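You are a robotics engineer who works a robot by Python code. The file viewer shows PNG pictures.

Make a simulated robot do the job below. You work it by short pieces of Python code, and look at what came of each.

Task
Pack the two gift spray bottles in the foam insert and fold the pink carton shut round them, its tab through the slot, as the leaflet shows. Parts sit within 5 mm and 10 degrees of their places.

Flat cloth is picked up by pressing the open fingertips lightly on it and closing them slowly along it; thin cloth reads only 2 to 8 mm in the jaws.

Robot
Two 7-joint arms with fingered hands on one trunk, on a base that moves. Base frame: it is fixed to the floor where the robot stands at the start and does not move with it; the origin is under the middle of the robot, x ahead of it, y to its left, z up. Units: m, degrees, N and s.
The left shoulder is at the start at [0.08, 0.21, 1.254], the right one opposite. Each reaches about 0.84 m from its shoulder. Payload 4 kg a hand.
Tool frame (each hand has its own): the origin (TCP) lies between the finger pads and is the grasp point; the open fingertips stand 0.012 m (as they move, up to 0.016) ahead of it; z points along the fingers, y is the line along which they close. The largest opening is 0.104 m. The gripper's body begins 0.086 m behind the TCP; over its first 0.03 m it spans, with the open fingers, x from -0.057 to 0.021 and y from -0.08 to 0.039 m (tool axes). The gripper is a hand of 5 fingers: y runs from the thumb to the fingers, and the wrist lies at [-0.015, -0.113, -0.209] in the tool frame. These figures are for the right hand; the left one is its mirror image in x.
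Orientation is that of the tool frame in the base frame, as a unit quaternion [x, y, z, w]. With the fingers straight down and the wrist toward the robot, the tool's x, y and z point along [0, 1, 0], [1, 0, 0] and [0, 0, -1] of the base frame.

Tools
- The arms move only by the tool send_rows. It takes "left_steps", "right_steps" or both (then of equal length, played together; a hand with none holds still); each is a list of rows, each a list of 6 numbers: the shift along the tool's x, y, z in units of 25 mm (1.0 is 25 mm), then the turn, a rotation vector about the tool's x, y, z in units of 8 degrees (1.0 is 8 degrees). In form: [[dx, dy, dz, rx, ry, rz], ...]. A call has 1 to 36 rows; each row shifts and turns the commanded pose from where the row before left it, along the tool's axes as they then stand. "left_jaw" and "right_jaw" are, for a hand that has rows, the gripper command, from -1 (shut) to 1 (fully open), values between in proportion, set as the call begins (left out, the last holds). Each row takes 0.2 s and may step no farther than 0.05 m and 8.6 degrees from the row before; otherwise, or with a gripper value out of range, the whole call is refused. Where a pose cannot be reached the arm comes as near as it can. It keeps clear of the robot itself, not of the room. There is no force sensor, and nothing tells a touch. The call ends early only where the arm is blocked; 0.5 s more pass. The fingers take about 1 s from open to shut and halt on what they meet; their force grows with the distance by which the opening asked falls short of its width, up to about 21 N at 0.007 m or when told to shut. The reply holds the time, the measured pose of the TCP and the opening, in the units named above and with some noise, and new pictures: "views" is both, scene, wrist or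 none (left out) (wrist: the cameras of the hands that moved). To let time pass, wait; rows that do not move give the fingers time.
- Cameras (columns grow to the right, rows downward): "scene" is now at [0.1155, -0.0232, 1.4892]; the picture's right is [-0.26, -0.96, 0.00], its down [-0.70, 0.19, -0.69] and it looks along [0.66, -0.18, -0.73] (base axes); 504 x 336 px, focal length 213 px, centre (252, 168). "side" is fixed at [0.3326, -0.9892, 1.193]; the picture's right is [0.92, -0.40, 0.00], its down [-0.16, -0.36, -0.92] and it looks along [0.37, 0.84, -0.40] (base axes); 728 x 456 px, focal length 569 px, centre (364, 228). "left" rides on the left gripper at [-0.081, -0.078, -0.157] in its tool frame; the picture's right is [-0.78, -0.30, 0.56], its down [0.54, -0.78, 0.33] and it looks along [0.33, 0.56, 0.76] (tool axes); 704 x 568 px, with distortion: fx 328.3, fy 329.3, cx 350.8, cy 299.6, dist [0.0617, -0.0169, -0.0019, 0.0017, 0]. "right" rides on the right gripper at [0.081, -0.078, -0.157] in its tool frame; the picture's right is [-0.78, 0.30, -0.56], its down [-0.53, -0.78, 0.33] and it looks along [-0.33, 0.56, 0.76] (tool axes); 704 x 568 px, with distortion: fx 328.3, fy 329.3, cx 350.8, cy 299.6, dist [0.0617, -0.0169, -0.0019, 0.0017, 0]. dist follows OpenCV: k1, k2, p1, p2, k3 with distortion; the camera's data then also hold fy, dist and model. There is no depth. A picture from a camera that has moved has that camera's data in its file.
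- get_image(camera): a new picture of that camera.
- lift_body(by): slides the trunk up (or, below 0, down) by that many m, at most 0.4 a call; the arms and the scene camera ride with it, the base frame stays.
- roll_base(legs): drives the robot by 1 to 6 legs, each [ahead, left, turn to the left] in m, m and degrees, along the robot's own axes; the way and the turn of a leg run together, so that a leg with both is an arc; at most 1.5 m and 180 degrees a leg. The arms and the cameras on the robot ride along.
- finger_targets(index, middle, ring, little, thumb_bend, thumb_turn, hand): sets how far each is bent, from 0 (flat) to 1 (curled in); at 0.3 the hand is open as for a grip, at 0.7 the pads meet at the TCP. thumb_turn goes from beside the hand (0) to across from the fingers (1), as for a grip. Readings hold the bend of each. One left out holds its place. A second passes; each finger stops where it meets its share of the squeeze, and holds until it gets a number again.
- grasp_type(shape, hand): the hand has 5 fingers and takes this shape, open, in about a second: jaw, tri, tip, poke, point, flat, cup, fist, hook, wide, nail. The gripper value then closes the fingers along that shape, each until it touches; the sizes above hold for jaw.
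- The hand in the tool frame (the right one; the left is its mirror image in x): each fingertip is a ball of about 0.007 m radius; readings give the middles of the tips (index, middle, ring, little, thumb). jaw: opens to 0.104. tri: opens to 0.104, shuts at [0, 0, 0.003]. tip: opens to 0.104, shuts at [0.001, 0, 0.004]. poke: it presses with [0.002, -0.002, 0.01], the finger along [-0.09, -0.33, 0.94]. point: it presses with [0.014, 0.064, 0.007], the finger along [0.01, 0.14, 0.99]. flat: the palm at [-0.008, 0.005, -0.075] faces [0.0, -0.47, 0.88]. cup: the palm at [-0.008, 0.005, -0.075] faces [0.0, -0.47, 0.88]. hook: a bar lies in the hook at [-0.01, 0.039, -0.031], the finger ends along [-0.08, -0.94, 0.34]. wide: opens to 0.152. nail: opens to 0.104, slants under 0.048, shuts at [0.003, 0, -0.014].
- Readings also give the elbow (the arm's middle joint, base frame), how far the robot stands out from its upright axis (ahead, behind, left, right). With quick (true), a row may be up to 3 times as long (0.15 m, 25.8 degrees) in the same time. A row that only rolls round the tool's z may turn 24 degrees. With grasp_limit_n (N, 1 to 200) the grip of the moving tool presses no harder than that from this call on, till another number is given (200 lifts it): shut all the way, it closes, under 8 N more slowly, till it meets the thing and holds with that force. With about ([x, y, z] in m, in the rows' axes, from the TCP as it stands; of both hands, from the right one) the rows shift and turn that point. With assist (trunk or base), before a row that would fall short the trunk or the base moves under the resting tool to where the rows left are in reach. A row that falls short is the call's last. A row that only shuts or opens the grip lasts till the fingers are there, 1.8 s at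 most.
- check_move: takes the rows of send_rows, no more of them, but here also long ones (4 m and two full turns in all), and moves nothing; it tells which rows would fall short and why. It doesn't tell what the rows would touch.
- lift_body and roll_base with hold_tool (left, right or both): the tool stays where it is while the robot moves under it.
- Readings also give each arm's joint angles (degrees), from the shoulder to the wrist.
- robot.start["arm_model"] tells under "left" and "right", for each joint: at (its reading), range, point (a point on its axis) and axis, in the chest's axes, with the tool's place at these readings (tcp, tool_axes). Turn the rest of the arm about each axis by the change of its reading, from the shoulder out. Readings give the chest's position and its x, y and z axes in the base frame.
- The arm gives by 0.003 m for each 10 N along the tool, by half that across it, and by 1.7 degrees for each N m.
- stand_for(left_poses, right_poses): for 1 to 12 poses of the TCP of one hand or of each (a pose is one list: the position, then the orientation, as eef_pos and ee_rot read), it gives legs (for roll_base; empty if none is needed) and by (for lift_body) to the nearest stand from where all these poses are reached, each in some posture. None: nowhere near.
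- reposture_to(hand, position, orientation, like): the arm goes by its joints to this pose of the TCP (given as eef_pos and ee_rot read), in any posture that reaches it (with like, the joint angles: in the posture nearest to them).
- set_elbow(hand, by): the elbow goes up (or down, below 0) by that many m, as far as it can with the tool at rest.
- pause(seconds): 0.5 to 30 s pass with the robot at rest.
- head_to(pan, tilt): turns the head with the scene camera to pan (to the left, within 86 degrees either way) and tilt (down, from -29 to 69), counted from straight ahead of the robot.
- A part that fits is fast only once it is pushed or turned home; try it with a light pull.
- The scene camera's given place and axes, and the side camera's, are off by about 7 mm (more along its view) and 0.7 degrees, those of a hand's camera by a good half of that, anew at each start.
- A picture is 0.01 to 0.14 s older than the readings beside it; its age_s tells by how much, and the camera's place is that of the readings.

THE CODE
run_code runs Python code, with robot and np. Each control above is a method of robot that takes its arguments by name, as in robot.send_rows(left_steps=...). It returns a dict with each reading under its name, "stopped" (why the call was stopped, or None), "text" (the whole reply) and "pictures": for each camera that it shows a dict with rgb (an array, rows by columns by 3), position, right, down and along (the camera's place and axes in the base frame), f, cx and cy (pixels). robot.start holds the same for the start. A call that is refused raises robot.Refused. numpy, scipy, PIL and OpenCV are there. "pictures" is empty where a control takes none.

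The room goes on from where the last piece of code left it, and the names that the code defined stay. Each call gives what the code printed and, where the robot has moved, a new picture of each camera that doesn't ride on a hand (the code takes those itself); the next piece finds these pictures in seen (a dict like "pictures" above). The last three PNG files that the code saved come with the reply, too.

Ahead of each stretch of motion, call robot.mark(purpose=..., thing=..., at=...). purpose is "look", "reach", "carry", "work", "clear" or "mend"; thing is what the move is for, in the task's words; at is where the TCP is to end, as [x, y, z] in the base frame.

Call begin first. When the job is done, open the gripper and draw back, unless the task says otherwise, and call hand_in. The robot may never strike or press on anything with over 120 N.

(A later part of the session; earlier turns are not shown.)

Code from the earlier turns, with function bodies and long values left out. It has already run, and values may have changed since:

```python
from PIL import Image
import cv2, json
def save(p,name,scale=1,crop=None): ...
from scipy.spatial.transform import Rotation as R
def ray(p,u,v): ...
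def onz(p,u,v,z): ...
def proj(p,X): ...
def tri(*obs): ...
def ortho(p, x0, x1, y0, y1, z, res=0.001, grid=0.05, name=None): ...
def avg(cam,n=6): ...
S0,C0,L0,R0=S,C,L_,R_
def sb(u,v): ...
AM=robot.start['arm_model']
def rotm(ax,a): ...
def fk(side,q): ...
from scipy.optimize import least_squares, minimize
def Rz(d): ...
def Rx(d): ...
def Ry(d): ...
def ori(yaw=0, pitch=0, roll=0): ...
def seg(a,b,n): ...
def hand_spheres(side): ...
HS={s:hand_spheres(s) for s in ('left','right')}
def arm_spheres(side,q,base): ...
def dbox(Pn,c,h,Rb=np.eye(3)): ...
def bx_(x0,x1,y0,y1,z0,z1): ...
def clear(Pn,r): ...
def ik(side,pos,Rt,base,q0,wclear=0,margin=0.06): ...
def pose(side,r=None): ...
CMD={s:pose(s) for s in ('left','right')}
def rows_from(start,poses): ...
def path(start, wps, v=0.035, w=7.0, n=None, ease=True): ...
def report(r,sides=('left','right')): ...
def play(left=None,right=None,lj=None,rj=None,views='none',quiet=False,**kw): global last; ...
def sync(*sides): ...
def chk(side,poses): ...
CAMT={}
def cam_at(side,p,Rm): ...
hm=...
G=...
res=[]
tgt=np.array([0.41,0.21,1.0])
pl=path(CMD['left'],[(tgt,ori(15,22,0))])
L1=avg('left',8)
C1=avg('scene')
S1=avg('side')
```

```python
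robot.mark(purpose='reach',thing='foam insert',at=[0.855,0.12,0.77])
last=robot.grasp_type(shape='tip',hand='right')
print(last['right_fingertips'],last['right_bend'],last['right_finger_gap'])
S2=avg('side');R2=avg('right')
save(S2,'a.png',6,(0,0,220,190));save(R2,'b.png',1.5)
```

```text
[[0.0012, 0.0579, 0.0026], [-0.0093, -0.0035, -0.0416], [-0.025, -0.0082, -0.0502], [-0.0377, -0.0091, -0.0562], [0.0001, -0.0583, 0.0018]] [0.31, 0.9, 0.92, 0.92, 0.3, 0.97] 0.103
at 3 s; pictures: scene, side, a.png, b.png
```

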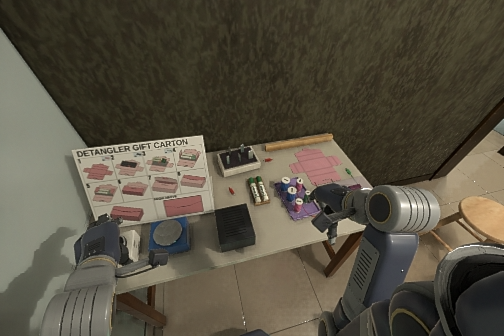

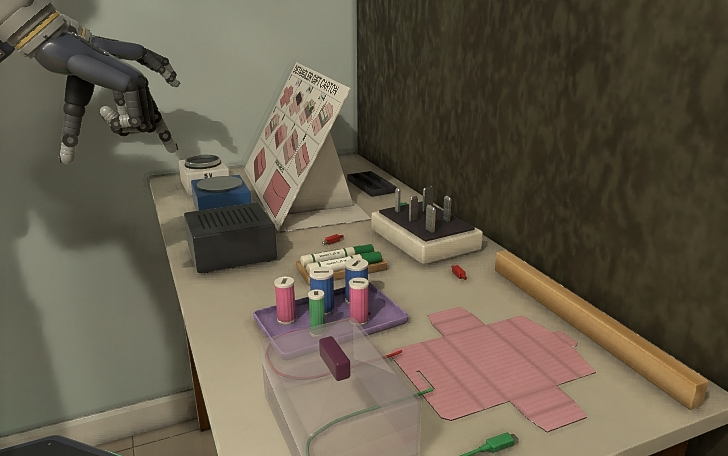

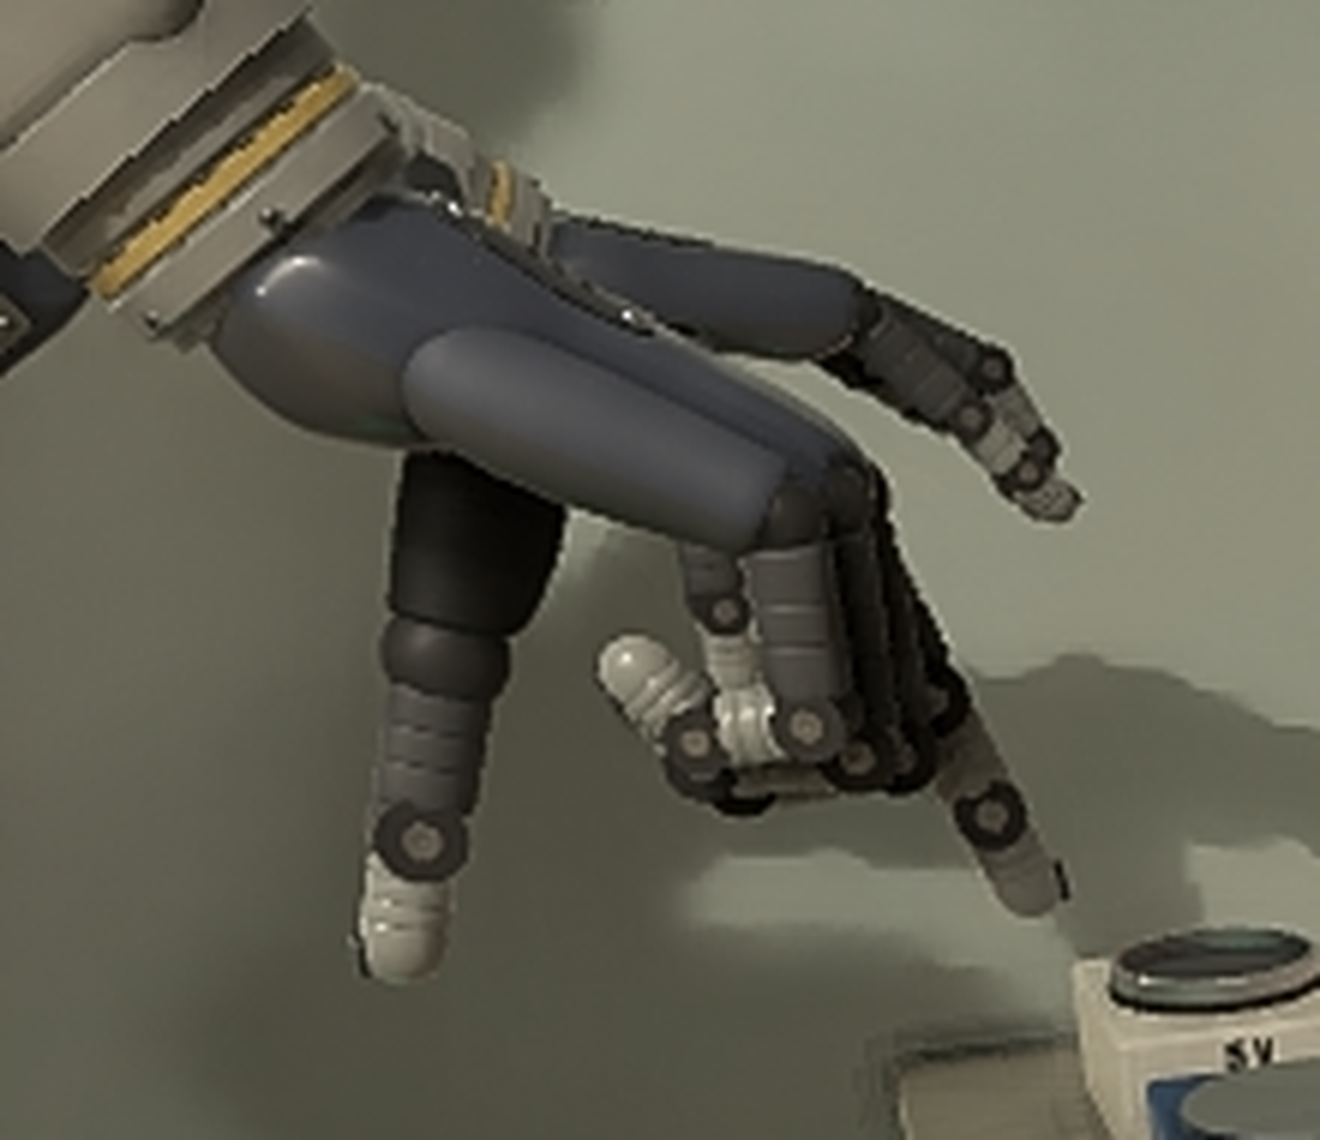

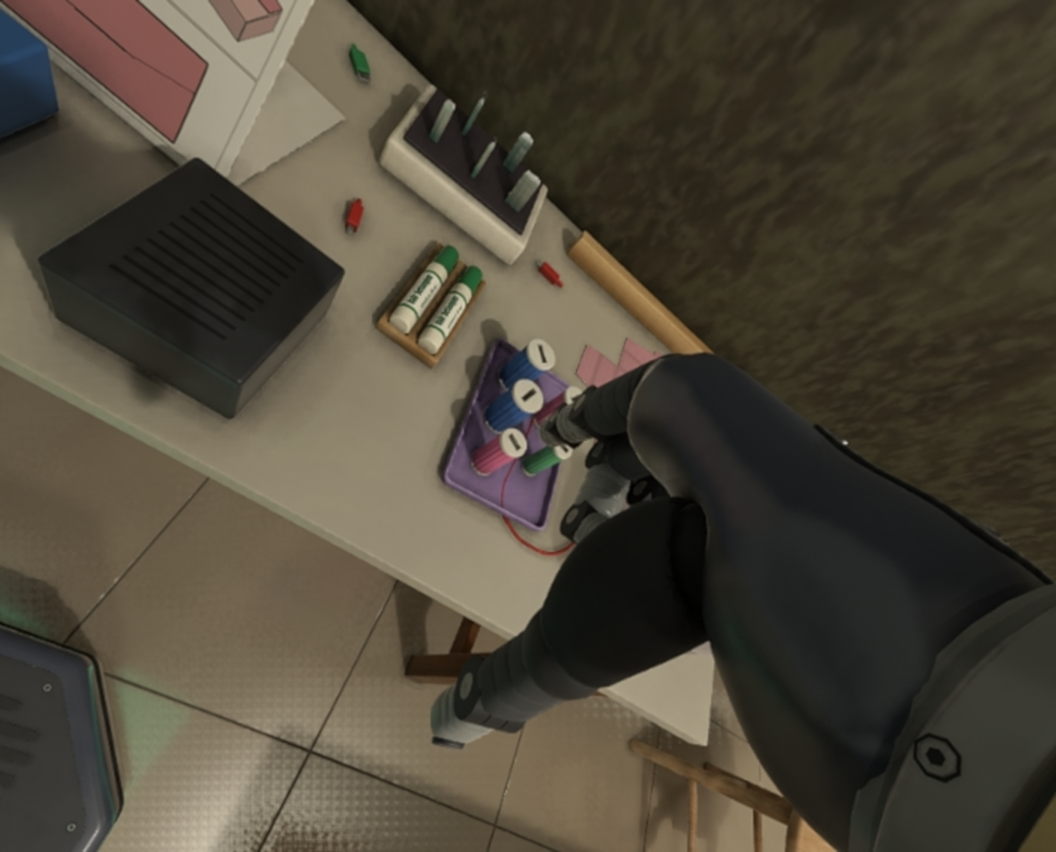

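```python
def zoom(p,crop,s,name,marks=None,step=10):
    im=Image.fromarray(p['rgb']).crop(crop).resize((int((crop[2]-crop[0])*s),int((crop[3]-crop[1])*s)),Image.BICUBIC)
    a=np.array(im)
    if marks is not None:
        for u,v in marks:
            if np.isfinite(u) and abs(u)<5000 and abs(v)<5000: cv2.circle(a,(int(round((u-crop[0])*s)),int(round((v-crop[1])*s))),2,(0,255,255),-1)
    Image.fromarray(a).save(name)
zoom(S1,(170,150,500,300),4,'a.png')
zoom(R2,(0,0,480,360),3,'b.png')
zoom(L0,(400,0,704,480),3,'c.png')
```

```text
at 3 s; pictures: a.png, b.png, c.png
```

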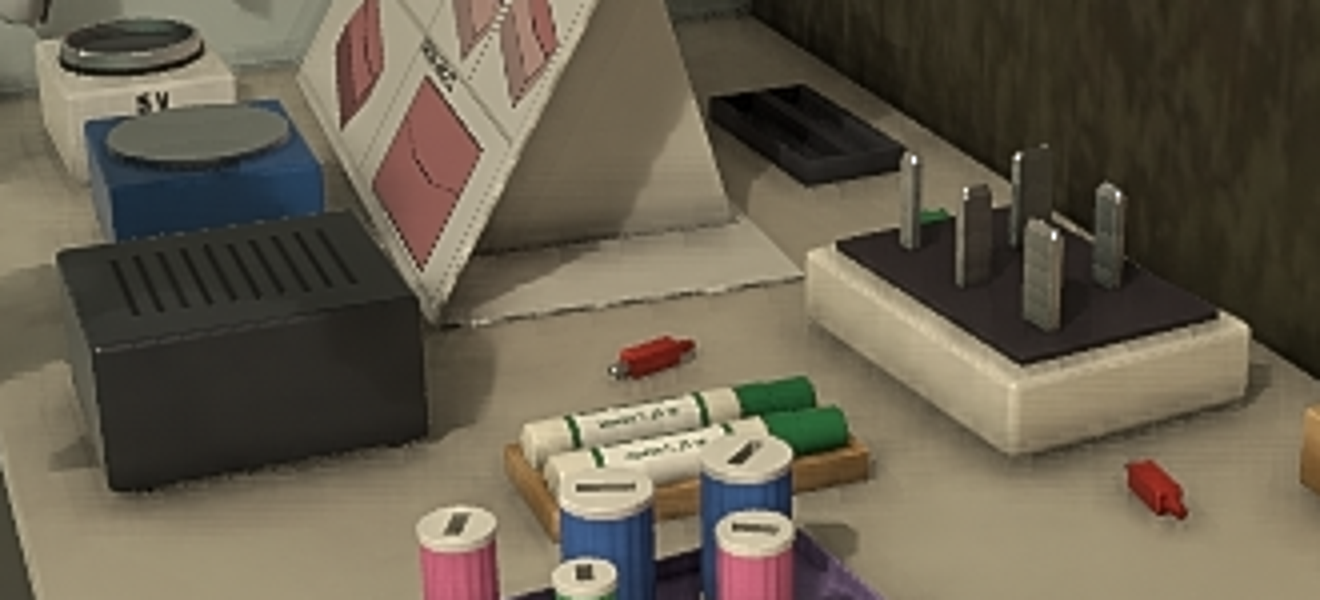

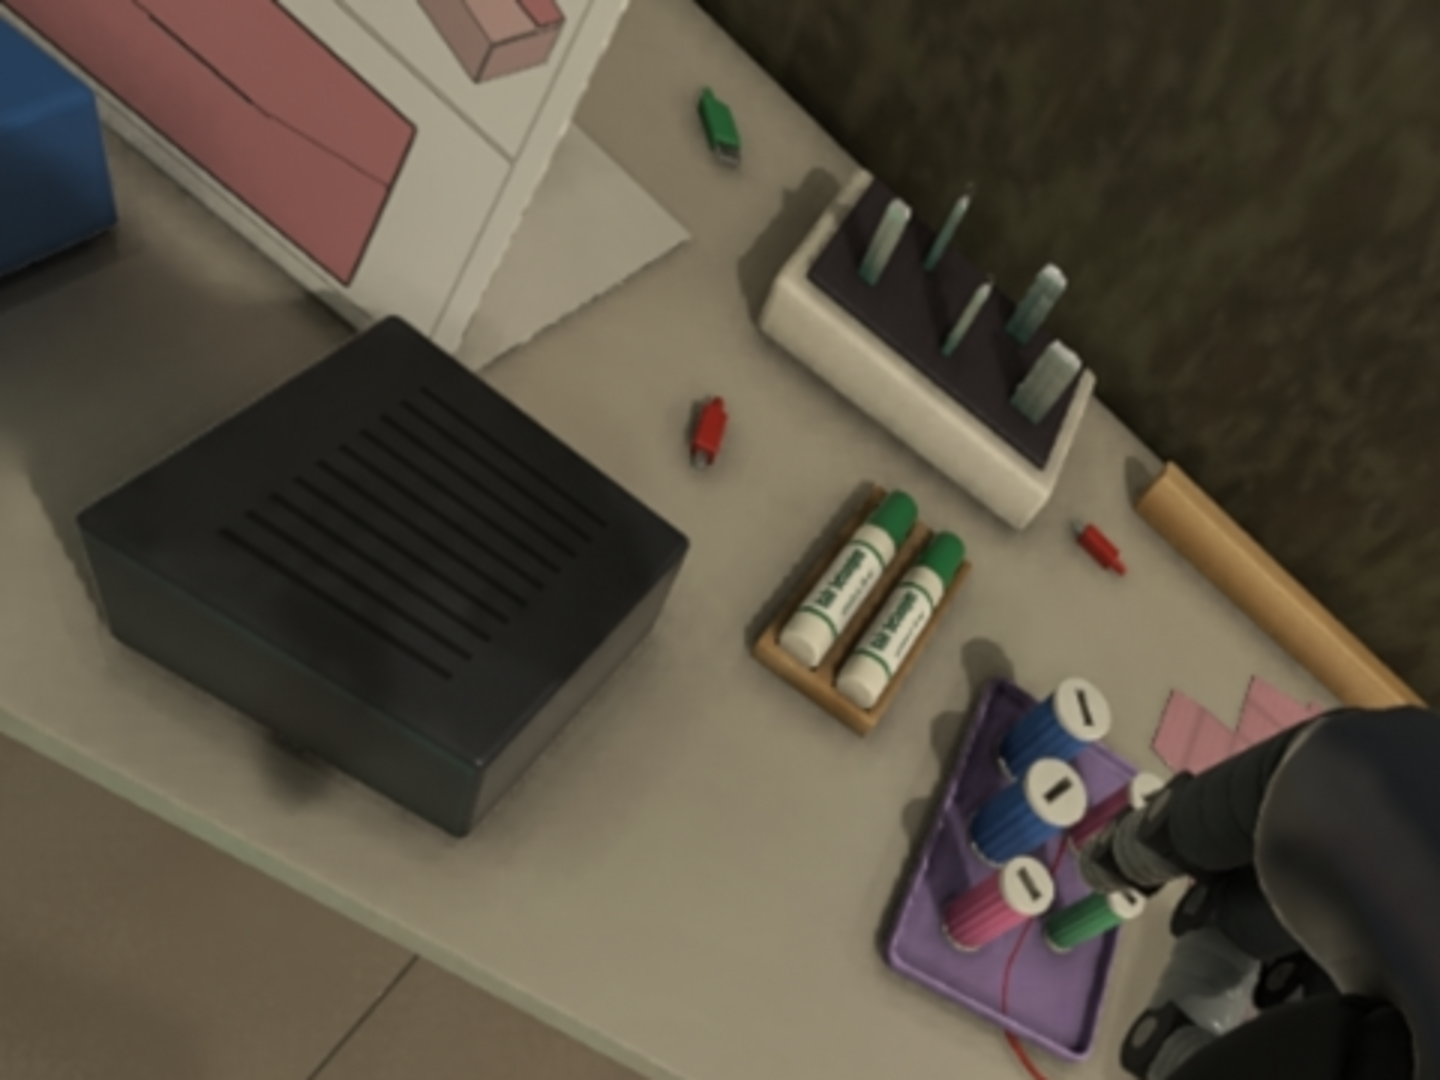

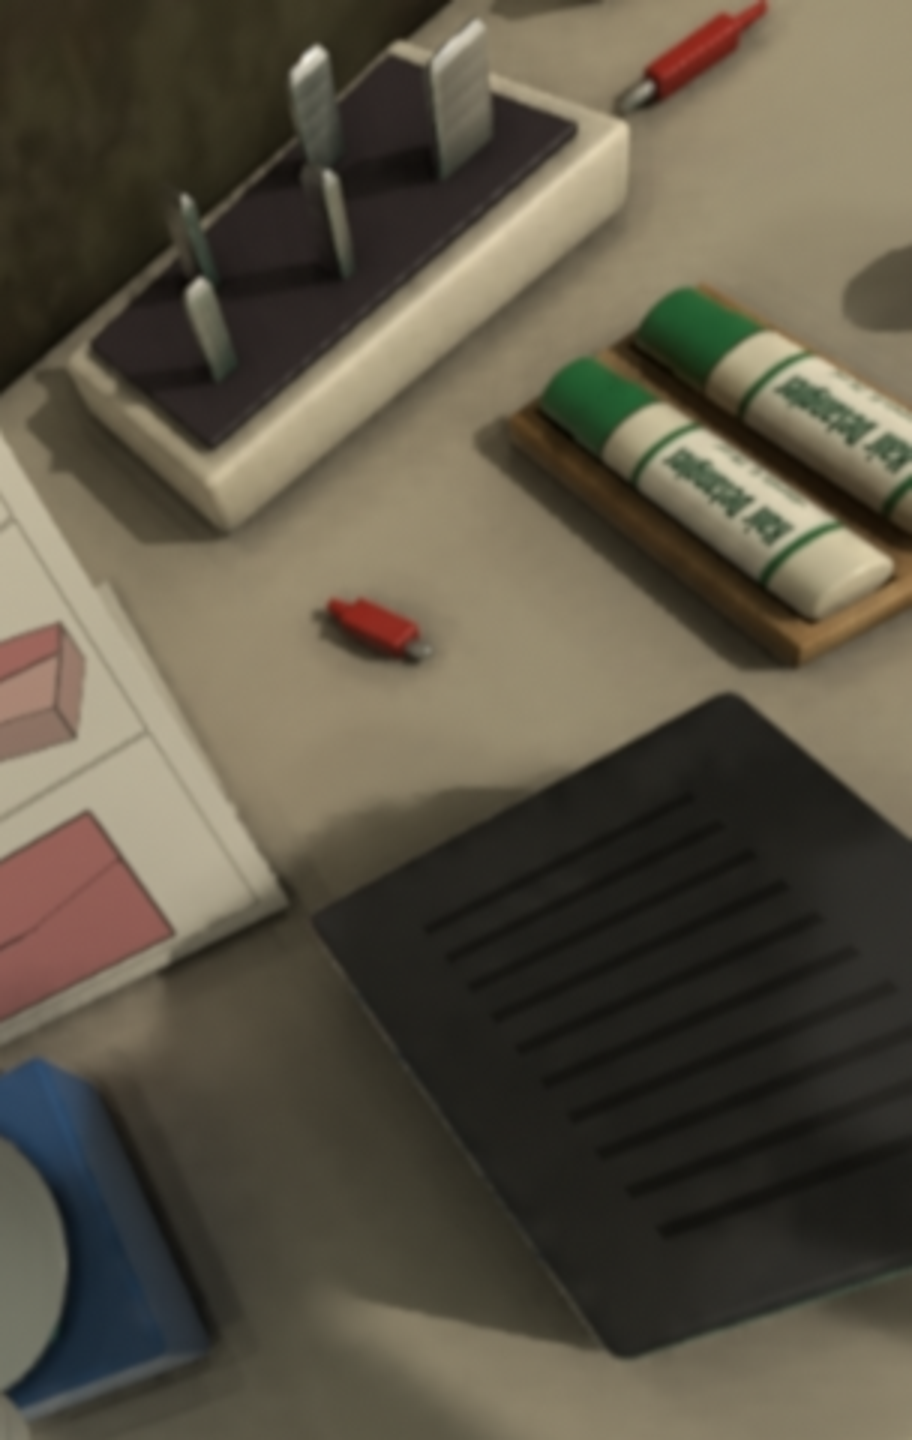

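```python
fs=lambda x,y:(170+x/4,150+y/4); fr=lambda x,y:(x/3,y/3); fl=lambda x,y:(400+x/3,y/3)
fsc=lambda x,y:(370+x/6,290+y/6); fc=lambda x,y:(x/3,y/3); fl1=lambda x,y:(x/2,y/2); flb=lambda x,y:(170+x/4,30+y/4)
VIEW={'S':('side',S1),'C':('scene',C1),'R2':('right',R2),'L0':('left',L0),'L1':('left',L1)}
OBS={
 'pad_nl':{'S':fs(836,242),'R2':fr(808,274),'L0':fl(210,447)},
 'pad_nr':{'S':fs(1025,362),'R2':fr(1042,467),'L0':fl(578,125)},
 'pad_fl':{'R2':fr(876,179),'L0':fl(91,346)},
 'pad_fr':{'S':fs(1220,314),'L0':fl(392,54)},
 'plug1':{'S':fs(652,357),'R2':fr(710,430),'L0':fl(379,625),'C':fc(695,573)},
 'plug2':{'S':fs(1153,485),'R2':fr(1099,545),'L0':fl(692,55),'C':fc(804,480)},
 'psu_fl':{'S':fs(352,211),'R2':fr(394,315),'L0':fl(312,920),'C':fc(644,633)},
 'psu_nl':{'S':fs(55,254),'R2':fr(78,520),'L0':fl(620,1360)},
 'psu_fr':{'S':fs(417,293),'R2':fr(690,542),'L0':fl(732,690),'C':fc(738,611)},
 'psu_nr':{'S':fs(96,350),'R2':fr(478,766)},
 'fa_br':{'S':fs(422,270),'R2':fr(347,284),'L0':fl(174,933),'L1':fl1(1307,541)},
 'fa_tr':{'S':fs(482,150),'R2':fr(415,129),'L0':fl(91,813),'L1':fl1(1259,419)},
 'fa_tl':{'S':fs(428,77),'L0':flb(664,1179),'L1':fl1(974,524)},
 'fa_bl':{'S':fs(373,187),'L0':flb(784,1309),'L1':fl1(1017,620)},
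 'sp1':{'S':fs(746,453),'R2':fr(1083,708),'C':fc(856,539)},
 'sp2':{'S':fs(605,488),'R2':fr(1057,792),'C':fc(876,570)},
 'sp3':{'S':fs(457,523),'R2':fr(1028,885),'C':fc(898,603)},
 'T_c1':{'S':fsc(541,100),'R2':fr(1174,690)},
 'T_c2':{'S':fsc(343,153),'R2':fr(1152,747)},
 'T_c3':{'S':fsc(910,152),'R2':fr(1253,676)},
 'lf_tr':{'S':(770/2.2,193/2.2),'C':fc(607,406),'L0':flb(657,15)},
 'lf_tl':{'S':(651/2.2,137/2.2),'C':fc(213,451),'L0':(111/1.5,439/1.5),'L1':fl1(559,386)},
 'lf_base':{'S':fs(806,277),'R2':fr(690,238),'L0':fl(106,581)},
}
# points known from the robot's readings
KN=[]
def tipw(side,i,r=None):
    r=r or last;p,Rm=pose(side,r);return p+Rm@np.array(r[side+'_fingertips'][i])
KN+=[('S',tipw('right',4),(404/6,946/6)),('S',tipw('right',0),(1030/6,886/6)),('S',tipw('right',3),(635/6,668/6)),('S',tipw('left',1),(1055/6,500/6))]
CAMS=['side','scene','left','right']
CAL={c:np.zeros(6) for c in CAMS}
def corr(p,cam,x=None):
    x=CAL[cam] if x is None else x
    M=np.stack([p['right'],p['down'],p['along']],1);U,_,Vt=np.linalg.svd(M);M=U@Vt
    q=dict(p);q['position']=p['position']+M@x[:3];M2=M@R.from_rotvec(x[3:]).as_matrix()
    q['right'],q['down'],q['along']=M2.T;return q
SIG={'side':[.005,.005,.009,.009,.009,.009],'scene':[.005,.005,.009,.009,.009,.009],'left':[.003,.003,.005,.005,.005,.005],'right':[.003,.003,.005,.005,.005,.005]}
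def bundle(verbose=True):
    names=list(OBS);vn=list(VIEW)
    X0=np.array([tri(*[(VIEW[v][1],*uv) for v,uv in OBS[n].items()])[0] for n in names])
    def un(x): return {c:x[6*i:6*i+6] for i,c in enumerate(CAMS)},x[24],x[25:25+6*len(vn)].reshape(-1,6),x[25+6*len(vn):].reshape(-1,3)
    def f(x,pr=False):
        cal,zt,dv,X=un(x);e=[cal[c]/SIG[c] for c in CAMS]
        V={}
        for k,v in enumerate(vn):
            c,p=VIEW[v];V[v]=corr(p,c,cal[c]+dv[k])
            e.append(dv[k]/(np.array([.0005]*3+[.001]*3) if c!='side' else 1e-5))
        for n,Xi in zip(names,X):
            for v,uv in OBS[n].items():
                r=proj(V[v],Xi)[0]-uv;e.append(r/0.5)
                if pr and np.linalg.norm(r)>0.9: print(n,v,r)
            if n.startswith('T_'): e.append([(Xi[2]-zt)/0.0004])
        for v,Xi,uv in KN:
            r=proj(V[v],Xi)[0]-uv;e.append(r/1.0)
            if pr and np.linalg.norm(r)>0.9: print('known',v,r)
        return np.concatenate(e)
    s=least_squares(f,np.r_[np.concatenate([CAL[c] for c in CAMS]),0.757,np.zeros(6*len(vn)),X0.ravel()],loss='soft_l1',x_scale=0.01,max_nfev=30)
    f(s.x,verbose);cal,zt,dv,X=un(s.x)
    for c in CAMS: CAL[c]=cal[c].copy();print(c,(cal[c][:3]*1000).round(1),np.degrees(cal[c][3:]).round(2))
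    print('zt',zt)
    return dict(zip(names,X))
PT=bundle()
for k,v in PT.items():print(k,v)
```

```text
pad_nr R2 [0.8493 0.3287]
pad_fl R2 [-0.8892  0.2228]
psu_fr S [-0.1505  0.9133]
known S [-0.1203 -1.0533]
side [-0.4 -3.2  3. ] [0.52 0.23 0.09]
scene [ 0.  -1.3  7. ] [ 0.37  0.19 -0.03]
left [ 0.7 -1.7 -0.1] [ 0.01 -0.17  0.06]
right [ 0.1 -4.  -0.6] [ 0.07  0.06 -0.58]
zt 0.7662893851795978
pad_nl [ 0.7674 -0.0809  0.8074]
pad_nr [ 0.7814 -0.2349  0.807 ]
pad_fl [ 0.8697 -0.0726  0.8081]
pad_fr [ 0.8838 -0.2268  0.8077]
plug1 [ 0.6704 -0.0892  0.7706]
plug2 [ 0.8089 -0.2946  0.7717]
psu_fl [ 0.5547 -0.0075  0.8308]
psu_nl [ 0.4241 -0.0055  0.8299]
psu_fr [ 0.5533 -0.1236  0.8323]
psu_nr [ 0.423  -0.1203  0.8297]
fa_br [0.5973 0.0356 0.7793]
fa_tr [0.6292 0.033  0.8368]
fa_tl [0.6411 0.167  0.8356]
fa_bl [0.6085 0.17   0.7776]
sp1 [ 0.6237 -0.3073  0.8288]
sp2 [ 0.5679 -0.3121  0.8286]
sp3 [ 0.5128 -0.3166  0.8288]
T_c1 [ 0.755  -0.3842  0.7664]
T_c2 [ 0.7    -0.3838  0.7662]
T_c3 [ 0.8217 -0.4398  0.7663]
lf_tr [ 0.7371 -0.0161  1.0277]
lf_tl [0.7691 0.3992 1.0276]
lf_base [ 0.7802 -0.0199  0.7654]
at 3 s; pictures: none, as the robot has not moved
```

```python
ZT=0.765
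Sc=corr(S1,'side')
ff=lambda u,v:(335+u/10,160+v/10)
print('foam',[onz(Sc,*ff(u,v),ZT) for u,v in [(368,367),(605,325),(125,200)]])
for z in (0.779,0.78):
  print('foam top',[onz(Sc,*ff(u,v),z) for u,v in [(368,308),(612,268),(123,143),(358,108)]])
print('wall',onz(Sc,*fs(750,15),ZT),onz(Sc,*fs(1320,378),ZT),onz(Sc,*fs(1000,175),ZT), onz(corr(R2,'right'),*fr(700,8),ZT),onz(corr(R2,'right'),*fr(1120,423),ZT))
print('gusset',onz(Sc,*fs(732,216),ZT),onz(Sc,*fs(445,256),ZT))
print('green plug',onz(corr(R2,'right'),*fr(719,125),0.772))
print('pins',[tri((Sc,*fs(*a)),(corr(R2,'right'),*fr(*b)))[0] for a,b in [((911,155),(900,205)),((1043,226),(1065,350)),((1110,187),(1052,272)),((975,188),(986,284))]])
print('table front',onz(corr(R2,'right'),*fr(0,705),ZT),onz(corr(R2,'right'),*fr(700,1065),ZT))
print('fence',onz(Sc,1090/2.2,595/2.2,ZT),onz(Sc,1521/2.2,899/2.2,ZT))
print('cover',onz(Sc,*sb(617,695),ZT),onz(Sc,*sb(175,870),ZT))
print('leg',onz(corr(C1,'scene'),985/3,828/3,0),onz(corr(R2,'right'),543/2,900/2,0),onz(corr(R2,'right'),543/2,875/2,0))
```

```text
foam [array([0.8376, 0.1039, 0.765 ]), array([0.8989, 0.1078, 0.765 ]), array([0.8338, 0.2371, 0.765 ])]
foam top [array([0.8374, 0.1038, 0.779 ]), array([0.8996, 0.1065, 0.779 ]), array([0.8341, 0.2386, 0.779 ]), array([0.8981, 0.2416, 0.779 ])]
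foam top [array([0.8362, 0.1012, 0.78  ]), array([0.8983, 0.1038, 0.78  ]), array([0.8329, 0.2357, 0.78  ]), array([0.8967, 0.2386, 0.78  ])]
wall [0.9505 0.4457 0.765 ] [ 0.9431 -0.2248  0.765 ] [0.9458 0.0776 0.765 ] [0.9423 0.0623 0.765 ] [ 0.9388 -0.2723  0.765 ]
gusset [0.7809 0.078  0.765 ] [0.6225 0.0837 0.765 ]
green plug [0.8604 0.0083 0.772 ]
pins [array([ 0.7949, -0.1018,  0.8538]), array([ 0.8044, -0.2063,  0.8541]), array([ 0.8541, -0.1784,  0.854 ]), array([ 0.7991, -0.1549,  0.8539])]
table front [ 0.3878 -0.0014  0.765 ] [ 0.3911 -0.2399  0.765 ]
fence [ 0.8735 -0.3069  0.765 ] [ 0.8705 -0.6725  0.765 ]
cover [ 0.5638 -0.4358  0.765 ] [ 0.4448 -0.4562  0.765 ]
leg [ 0.4179 -0.6265  0.    ] [ 0.4135 -0.6228  0.    ] [ 0.4476 -0.605   0.    ]
at 3 s; pictures: none, as the robot has not moved
```

```python
OB={'wall':bx_(0.942,2,-2,2,0,3),'lwall':bx_(-2,2,0.45,1,0,3),'table':bx_(0.385,0.95,-0.69,0.46,0.69,ZT),
 'leaf':(np.array([0.678,0.197,0.896]),np.array([0.003,0.21,0.152]),Rz(-4.4)@Ry(29.5)),
 'gusset':(np.array([0.705,0.2,0.83]),np.array([0.045,0.125,0.11]),Rz(-4.4)@Ry(-20)),
 'pinbase':bx_(0.76,0.89,-0.245,-0.062,0.75,0.808),'pins':bx_(0.785,0.865,-0.215,-0.093,0.75,0.856),
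 'psu':bx_(0.42,0.556,-0.125,-0.004,0.75,0.832),'spools':bx_(0.495,0.645,-0.385,-0.285,0.75,0.83),
 'cover':bx_(0.44,0.566,-0.64,-0.435,0.75,0.826),'handle':bx_(0.488,0.512,-0.57,-0.5,0.75,0.865),'fence':bx_(0.87,0.9,-0.675,-0.305,0.75,0.795)}
def hand_spheres(side,extra=[]):
    s=1 if side=='right' else -1
    L=[([-0.015,-0.071,-0.153],0.043),([-0.015,-0.045,-0.125],0.036),([0.0,-0.01,-0.095],0.02),([-0.035,-0.01,-0.095],0.02),
       ([0.01,0.024,-0.072],0.012),([-0.012,0.026,-0.072],0.012),([-0.044,0.018,-0.082],0.012),([0.0,-0.048,-0.08],0.018),([0,-0.052,-0.045],0.012),
       ([0.081,-0.078,-0.157],0.025),([0.05,-0.08,-0.16],0.012)]+extra
    return np.array([[s*c[0],c[1],c[2]] for c,r in L]),np.array([r for c,r in L])
HS['right']=hand_spheres('right',[([-0.04,0.021,-0.044],0.008),([-0.027,0.025,-0.035],0.008),([-0.01,0.028,-0.029],0.008),([0.005,0.042,-0.03],0.009)])
HS['left']=hand_spheres('left')
for yaw,roll,ty in [(0,38,0.122),(10,35,0.125),(15,35,0.127),(15,30,0.127),(20,25,0.13)]:
  for base in [(0.15,-0.13,30,1.15),(0.15,-0.13,30,1.2),(0.16,-0.1,40,1.18),(0.14,-0.1,20,1.15)]:
    q,e,a,c=ik('right',np.array([0.868,ty,0.777]),ori(yaw,0,roll),base,np.array([20,55,-40,40,60,-45,10.]),wclear=3)
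    print(yaw,roll,base,q.round(0),round(e,4),round(a,1),{k:round(v,3) for k,v in c.items() if v<0.06})
```

```text
0 38 (0.15, -0.13, 30, 1.15) [ 22.  63. -84.  42.  44. -25.  81.] 0.0002 0.0 {'wall': 0.023, 'table': 0.014, 'leaf': -0.001, 'gusset': 0.037, 'pins': 0.06}
0 38 (0.15, -0.13, 30, 1.2) [ 17.  59. -82.  30.  48. -17.  75.] 0.0002 0.0 {'wall': 0.023, 'table': 0.014, 'leaf': -0.003, 'gusset': 0.036, 'pins': 0.057}
0 38 (0.16, -0.1, 40, 1.18) [ 47.  52. -82.  57.  32. -27.  79.] 0.0002 0.0 {'wall': 0.023, 'table': 0.014, 'leaf': -0.001, 'gusset': 0.037, 'pins': 0.059}
0 38 (0.14, -0.1, 20, 1.15) [  6.  65. -81.  26.  66. -21.  58.] 0.0002 0.0 {'wall': 0.023, 'table': 0.014, 'leaf': -0.005, 'gusset': 0.033, 'pins': 0.051}
10 35 (0.15, -0.13, 30, 1.15) [ 20.  64. -82.  35.  72. -24.  46.] 0.0002 0.0 {'wall': 0.021, 'table': 0.017, 'leaf': 0.014, 'gusset': 0.051, 'pins': 0.05}
10 35 (0.15, -0.13, 30, 1.2) [ 14.  61. -79.  22.  86. -19.  28.] 0.0002 0.0 {'wall': 0.021, 'table': 0.017, 'leaf': 0.01, 'gusset': 0.053, 'pins': 0.044}
10 35 (0.16, -0.1, 40, 1.18) [ 46.  59. -90.  52.  60. -22.  56.] 0.0002 0.0 {'wall': 0.021, 'table': 0.017, 'leaf': 0.014, 'gusset': 0.052, 'pins': 0.054}
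10 35 (0.14, -0.1, 20, 1.15) [  1.  67. -77.  14.  98. -25.  17.] 0.0002 0.0 {'wall': 0.022, 'table': 0.017, 'leaf': 0.006, 'gusset': 0.054, 'pins': 0.041}
15 35 (0.15, -0.13, 30, 1.15) [ 19.  65. -80.  30.  87. -25.  26.] 0.0003 0.0 {'wall': 0.021, 'table': 0.017, 'leaf': 0.025, 'gusset': 0.057, 'pins': 0.041}
15 35 (0.15, -0.13, 30, 1.2) [ 11.  62. -77.  15. 106. -22.   4.] 0.0003 0.0 {'wall': 0.021, 'table': 0.017, 'leaf': 0.018, 'gusset': 0.057, 'pins': 0.035}
15 35 (0.16, -0.1, 40, 1.18) [ 45.  58. -84.  48.  73. -25.  35.] 0.0002 0.0 {'wall': 0.021, 'table': 0.017, 'leaf': 0.025, 'gusset': 0.057, 'pins': 0.044}
15 35 (0.14, -0.1, 20, 1.15) [ -3.  69. -75.   5. 112. -29.  -3.] 0.002 0.2 {'wall': 0.023, 'table': 0.018, 'leaf': 0.011, 'gusset': 0.056, 'pins': 0.035}
15 30 (0.15, -0.13, 30, 1.15) [ 17.  66. -79.  30.  76. -28.  34.] 0.0002 0.0 {'wall': 0.022, 'table': 0.021, 'leaf': 0.011, 'gusset': 0.053}
15 30 (0.15, -0.13, 30, 1.2) [ 10.  63. -77.  16.  91. -23.  16.] 0.0002 0.0 {'wall': 0.022, 'table': 0.021, 'leaf': 0.005, 'gusset': 0.056, 'pins': 0.056}
15 30 (0.16, -0.1, 40, 1.18) [ 43.  61. -88.  49.  65. -26.  45.] 0.0002 0.0 {'wall': 0.022, 'table': 0.021, 'leaf': 0.014, 'gusset': 0.052}
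15 30 (0.14, -0.1, 20, 1.15) [ -4.  70. -76.   5. 103. -30.   5.] 0.0012 0.1 {'wall': 0.023, 'table': 0.021, 'leaf': -0.003, 'gusset': 0.056, 'pins': 0.053}
20 25 (0.15, -0.13, 30, 1.15) [ 14.  68. -78.  25.  79. -32.  24.] 0.0002 0.0 {'wall': 0.02, 'table': 0.024, 'leaf': 0.004, 'gusset': 0.054}
20 25 (0.15, -0.13, 30, 1.2) [  5.  65. -75.   9.  95. -27.   5.] 0.0003 0.0 {'wall': 0.02, 'table': 0.024, 'leaf': -0.009, 'gusset': 0.059}
20 25 (0.16, -0.1, 40, 1.18) [ 41.  62. -87.  47.  68. -30.  36.] 0.0002 0.0 {'wall': 0.02, 'table': 0.024, 'leaf': 0.01, 'gusset': 0.052}
20 25 (0.14, -0.1, 20, 1.15) [ -5.  71. -76.   5.  99. -32.   3.] 0.0074 0.7 {'wall': 0.027, 'table': 0.027, 'leaf': -0.011, 'gusset': 0.054}
at 3 s; pictures: none, as the robot has not moved
```

```python
robot.mark(purpose='look',thing='table edge',at=[0.338,-0.261,1.015])
last=robot.head_to(pan=-35,tilt=62)
C2=avg('scene',4)
c=corr(C2,'scene')
m=[[x,y,0.74] for x in (0.05,0.1,0.15,0.2) for y in (-0.2,-0.15,-0.1,-0.05,0,0.05,0.1)]
zoom(c,(0,0,504,336),3,'a.png',proj(c,m))
```

```text
at 5 s; pictures: scene, side, a.png
```

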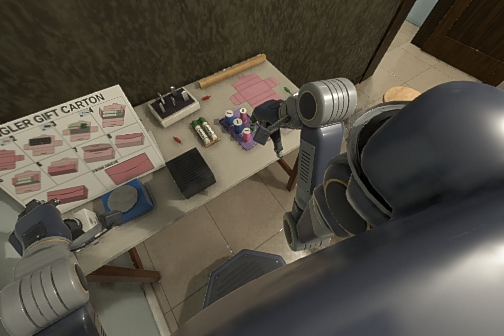

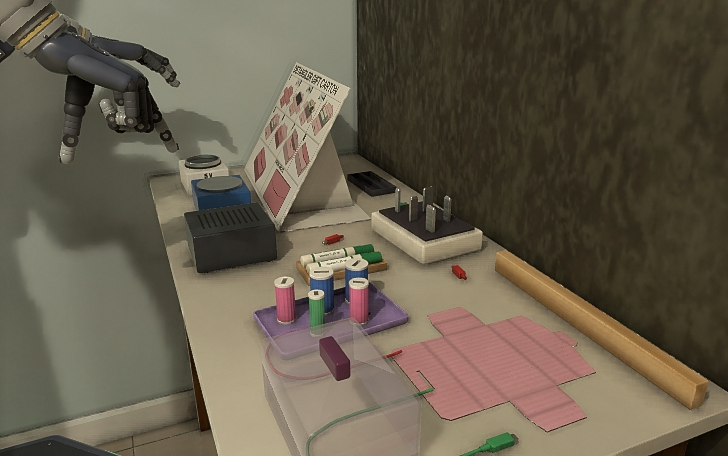

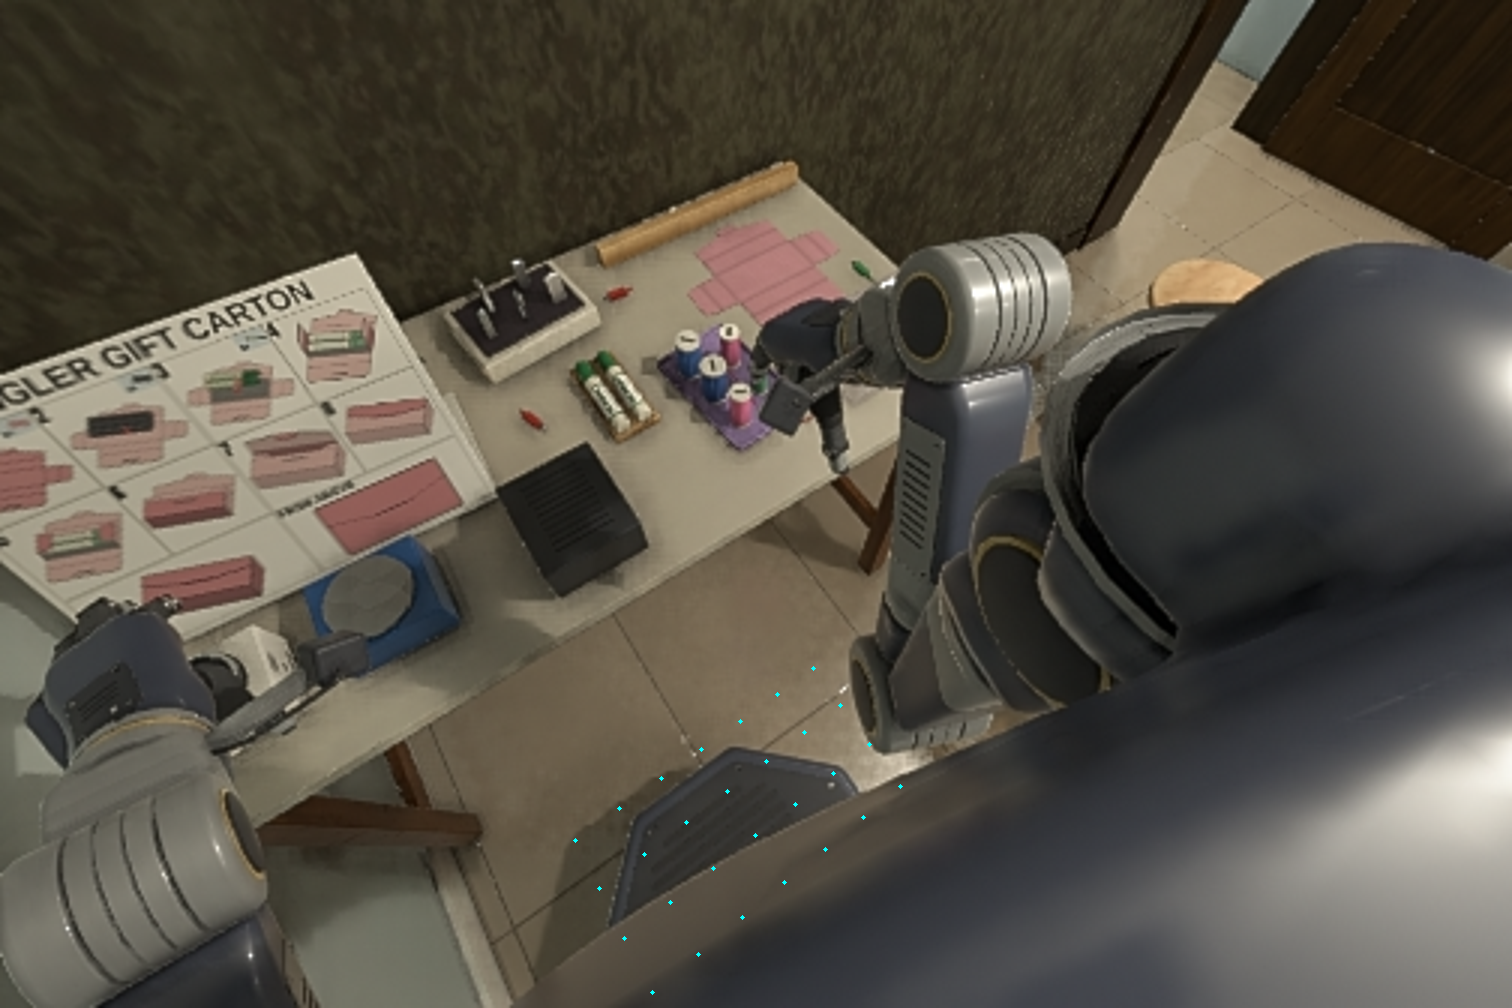

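```python
def base_now(r=None):
    r=r or last;b=r['robot x, y, heading'];return (b[0],b[1],b[2],r['chest position'][2])
def leg_to(x,y,h,b=None):
    b=b or base_now()
    d=Rz(-b[2])[:2,:2]@np.array([x-b[0],y-b[1]]);th=np.radians(h-b[2])
    if abs(th)>1e-4:
        V=np.array([[np.sin(th),-(1-np.cos(th))],[1-np.cos(th),np.sin(th)]])/th
        d=np.linalg.solve(V,d)
    return [float(d[0]),float(d[1]),float(h-b[2])]
print(leg_to(0.175,-0.12,40))
# the arc reading and the chord reading of a leg, to be sure that both are harmless
lg=leg_to(0.175,-0.12,40);print('chord reading would end at',lg[:2])
robot.mark(purpose='reach',thing='foam insert',at=[0.868,0.127,0.777])
last=robot.roll_base(legs=[lg]);print(last['text'])
```

```text
[0.12674219809368903, -0.17913246253782478, 40.1]
chord reading would end at [0.12674219809368903, -0.17913246253782478]
t: 7.3
left_eef_pos: [0.3563, 0.2994, 0.9991]
left_ee_rot: [0.292, 0.937, 0.181, 0.058]
left_finger_gap: 0.1036
left_shape: jaw
left_bend: [0.3, 0.3, 0.3, 0.3, 0.3, 0.97]
left_fingertips: [[-0.0067, 0.0575, 0.0031], [0.0112, 0.0586, 0.0035], [0.0281, 0.0601, -0.0001], [0.0431, 0.0568, -0.0185], [-0.0001, -0.0588, 0.0024]]
left_joint angles: [-9.0, -12.7, -3.8, 137.1, -25.6, -70.2, 23.8]
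left_elbow: [0.0284, 0.0445, 0.9673]
right_eef_pos: [0.6057, -0.104, 1.0137]
right_ee_rot: [0.422, 0.907, -0.001, 0.0]
right_finger_gap: 0.1038
right_shape: tip
right_bend: [0.3, 0.93, 0.95, 0.96, 0.3, 0.97]
right_fingertips: [[0.0007, 0.0575, 0.001], [-0.0096, -0.0031, -0.0472], [-0.0245, -0.0067, -0.0544], [-0.0363, -0.0081, -0.0619], [0.0001, -0.0592, 0.0016]]
right_joint angles: [11.4, 9.0, 13.6, 141.2, 14.2, -115.2, -15.2]
right_elbow: [0.3924, -0.2163, 0.954]
trunk travel left (down, up): [-0.629, 0.211]
robot x, y, heading: [0.18, -0.1275, 40.1]
stands out: [0.476, 0.27, 0.283, 0.324]
chest position: [0.1797, -0.122, 1.2546]
chest axes: [[0.7642, 0.645, -0.0016], [-0.645, 0.7642, 0.0005], [0.0015, 0.0006, 1.0]]
head pan, tilt: [-35.1, 61.9]
at 7 s; pictures: scene, side
```

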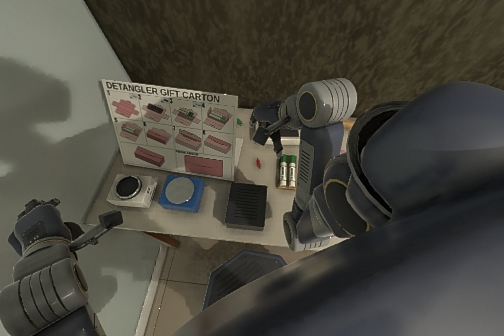

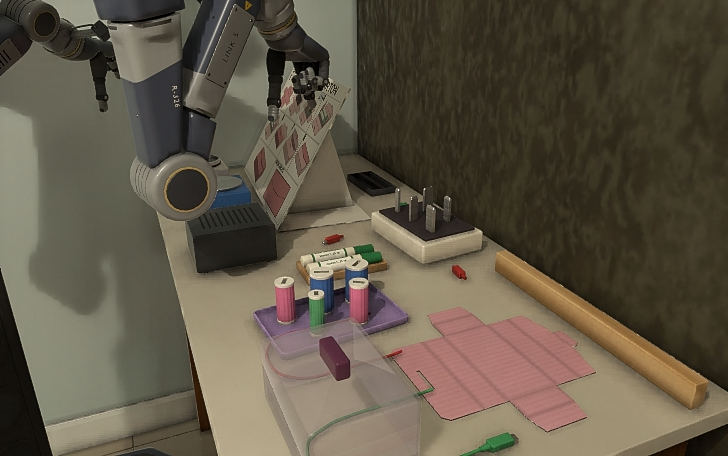

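```python
sync()
def base_now(r=None):
    r=r or last;b=r['robot x, y, heading'];c=r['chest position'];return (c[0],c[1],b[2],c[2])
def ikq(side,pos,Rt,base,q0,ez=None):
    rg=np.array(AM[side]['range']);B=Rz(base[2]);o=np.array([base[0],base[1],base[3]])
    def f(q):
        p,Rm,pts,_=fk(side,q)
        e=[(B@p+o-pos)*100,R.from_matrix(B@Rm@Rt.T).as_rotvec()*30,(q-q0)*0.0005]
        if ez is not None: e.append([(pts[3][2]+o[2]-ez)*5])
        return np.concatenate(e)
    s=least_squares(f,np.clip(q0,rg[:,0]+0.6,rg[:,1]-0.6),bounds=(rg[:,0]+0.5,rg[:,1]-0.5),max_nfev=40)
    Pn,r,p,Rm=arm_spheres(side,s.x,base)
    return s.x,np.linalg.norm(p-pos),np.degrees(np.linalg.norm(R.from_matrix(Rm@Rt.T).as_rotvec())),clear(Pn,r),Pn[4]
def sim(side,poses,base=None,every=1,q=None,lim=0.05):
    base=base or base_now();q=np.array(last[side+'_joint angles']) if q is None else q
    for i,(p,Rm) in enumerate(poses):
        q,e,a,c,el=ikq(side,p,Rm,base,q)
        if i%every==0 or i==len(poses)-1: print(i,p,q.round(0),'elb',el.round(2),round(e,3),round(a,1),{k:round(v,3) for k,v in c.items() if v<lim})
    return q
RG=ori(17,0,35);PG=np.array([0.868,0.127,0.777])
pre=np.array([0.855,0.06,0.875])
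pl=path(CMD['right'],[([0.74,-0.10,0.98],ori(30,0,15)),([0.83,-0.02,0.92],ori(20,0,32)),(pre,RG),(PG+[0,0,0.04],RG),(PG,RG)])
b=base_now()
for cz in (1.254,1.19):
    print(cz);sim('right',pl,(b[0],b[1],b[2],cz),2)
r=chk('right',pl);print(r.keys())
```

```text
1.254
0 [ 0.6246 -0.1039  1.011 ] [  13.   11.   15.  137.   16. -114.  -16.] elb [ 0.41 -0.21  0.96] 0.0 0.0 {}
2 [ 0.6939 -0.1024  0.9957] [  17.   18.   19.  121.   20. -108.  -16.] elb [ 0.44 -0.2   0.96] 0.0 0.0 {}
4 [ 0.7518 -0.0977  0.9749] [  19.   23.   22.  107.   22. -101.  -15.] elb [ 0.47 -0.19  0.97] 0.0 0.0 {}
6 [ 0.803  -0.0593  0.9448] [ 17.  27.  24.  92.  24. -89. -11.] elb [ 0.48 -0.18  0.98] 0.0 0.0 {}
8 [ 0.8358 -0.0074  0.9124] [ 13.  29.  25.  79.  26. -76.  -7.] elb [ 0.49 -0.17  0.98] 0.0 0.0 {'leaf': 0.049}
10 [0.853  0.0517 0.8805] [  8.  32.  24.  67.  24. -63.  -3.] elb [ 0.49 -0.15  0.99] 0.0 0.0 {'wall': 0.035, 'leaf': 0.028}
12 [0.8656 0.1136 0.8403] [  5.  37.  23.  51.  23. -50.  -3.] elb [ 0.51 -0.13  1.  ] 0.0 0.0 {'wall': 0.023, 'leaf': -0.001}
14 [0.868  0.127  0.7901] [  6.  40.  24.  36.  27. -40. -11.] elb [ 0.52 -0.13  1.01] 0.0 0.0 {'wall': 0.02, 'table': 0.03, 'leaf': -0.004, 'pins': 0.044}
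15 [0.868 0.127 0.777] [  7.  41.  24.  33.  29. -37. -14.] elb [ 0.52 -0.13  1.02] 0.0 0.0 {'wall': 0.02, 'table': 0.017, 'leaf': -0.002, 'pins': 0.032}
1.19
0 [ 0.6246 -0.1039  1.011 ] [  72.   43.  -48.  137.   50. -114.   23.] elb [ 0.53 -0.35  0.96] 0.0 0.0 {}
2 [ 0.6939 -0.1024  0.9957] [  73.   41.  -46.  123.   49. -104.   16.] elb [ 0.52 -0.35  0.95] 0.0 0.0 {}
4 [ 0.7518 -0.0977  0.9749] [ 72.  40. -44. 109.  49. -95.  14.] elb [ 0.52 -0.34  0.95] 0.0 0.0 {}
6 [ 0.803  -0.0593  0.9448] [ 66.  39. -42.  96.  48. -82.  16.] elb [ 0.53 -0.32  0.95] 0.0 0.0 {}
8 [ 0.8358 -0.0074  0.9124] [ 58.  39. -41.  85.  47. -70.  20.] elb [ 0.54 -0.3   0.95] 0.0 0.0 {'leaf': 0.049}
10 [0.853  0.0517 0.8805] [ 49.  40. -42.  75.  45. -59.  25.] elb [ 0.55 -0.27  0.95] 0.0 0.0 {'wall': 0.035, 'leaf': 0.028}
12 [0.8656 0.1136 0.8403] [ 38.  43. -42.  61.  44. -48.  28.] elb [ 0.57 -0.24  0.96] 0.0 0.0 {'wall': 0.023, 'leaf': -0.001}
14 [0.868  0.127  0.7901] [ 34.  42. -42.  51.  47. -39.  23.] elb [ 0.57 -0.22  0.96] 0.0 0.0 {'wall': 0.02, 'table': 0.03, 'leaf': 0.024}
15 [0.868 0.127 0.777] [ 33.  42. -42.  48.  48. -37.  21.] elb [ 0.57 -0.22  0.96] 0.0 0.0 {'wall': 0.02, 'table': 0.017, 'leaf': 0.029, 'pins': 0.038}
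every row is in reach
right fingertips at the last pose, as now bent (base frame): [[0.921, 0.145, 0.777], [0.873, 0.092, 0.811], [0.875, 0.075, 0.809], [0.878, 0.062, 0.808], [0.809, 0.11, 0.776]]
dict_keys(['stopped', 'text', 'every row is in reach', 'right fingertips at the last pose, as now bent (base frame)', 'pictures'])
at 7 s; pictures: scene, side
```

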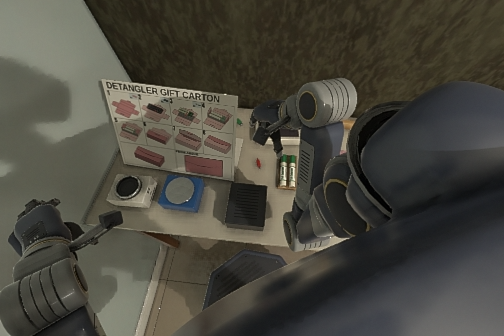

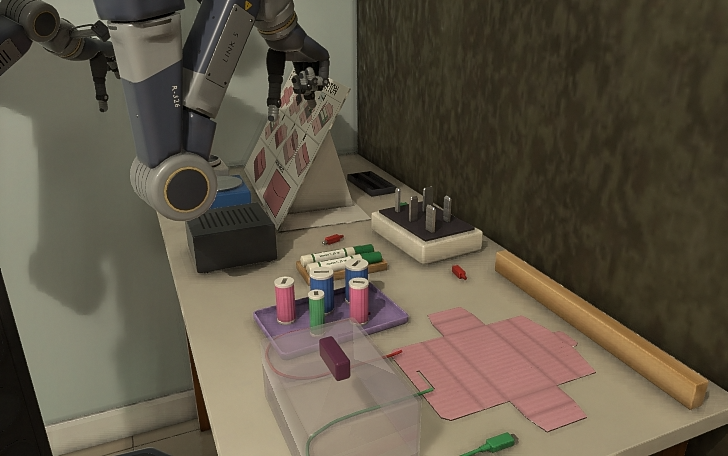

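```python
def jaw(g): return float(np.clip(g/0.104*2-1,-1,1))
pre=np.array([0.845,0.005,0.875])
pl=path(CMD['right'],[([0.745,-0.10,0.975],ori(30,0,15)),(pre,RG)])
sim('right',pl,None,2)
play(right=pl,rj=jaw(0.088))
print(last['right_elbow'],last['right_fingertips'],last['chest position'])
R3=avg('right');S3=avg('side',4)
save(R3,'a.png',2)
```

```text
0 [ 0.6245 -0.1039  1.0112] [  13.   11.   15.  137.   16. -113.  -16.] elb [ 0.41 -0.21  0.96] 0.0 0.0 {}
2 [ 0.6938 -0.1026  0.9952] [  17.   18.   19.  121.   20. -108.  -17.] elb [ 0.44 -0.2   0.96] 0.0 0.0 {}
4 [ 0.7491 -0.0996  0.9729] [  19.   22.   22.  107.   22. -101.  -16.] elb [ 0.46 -0.19  0.97] 0.0 0.0 {}
6 [ 0.7938 -0.0759  0.9419] [ 18.  25.  24.  94.  24. -90. -14.] elb [ 0.47 -0.18  0.97] 0.0 0.0 {}
8 [ 0.8301 -0.0274  0.9009] [ 15.  26.  25.  80.  26. -76. -10.] elb [ 0.48 -0.17  0.98] 0.0 0.0 {'leaf': 0.046}
10 [0.845 0.005 0.875] [ 12.  28.  26.  72.  28. -67.  -8.] elb [ 0.48 -0.17  0.98] 0.0 0.0 {'wall': 0.043, 'leaf': 0.025}
t 10.8 stopped None
right [0.8439 0.0039 0.8754] err [-1.1 -1.1  0.4] [-0.2  0.  -0.2] gap 0.0868 q [12.6, 27.3, 25.4, 73.1, 28.1, -67.6, -7.0]
[0.4775, -0.1665, 0.9834] [[-0.0005, 0.0511, 0.0041], [-0.0096, -0.0031, -0.0472], [-0.0245, -0.0067, -0.0544], [-0.0376, -0.0084, -0.0605], [-0.0008, -0.0523, 0.0024]] [0.1799, -0.1217, 1.2546]
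at 11 s; pictures: scene, side, a.png
```

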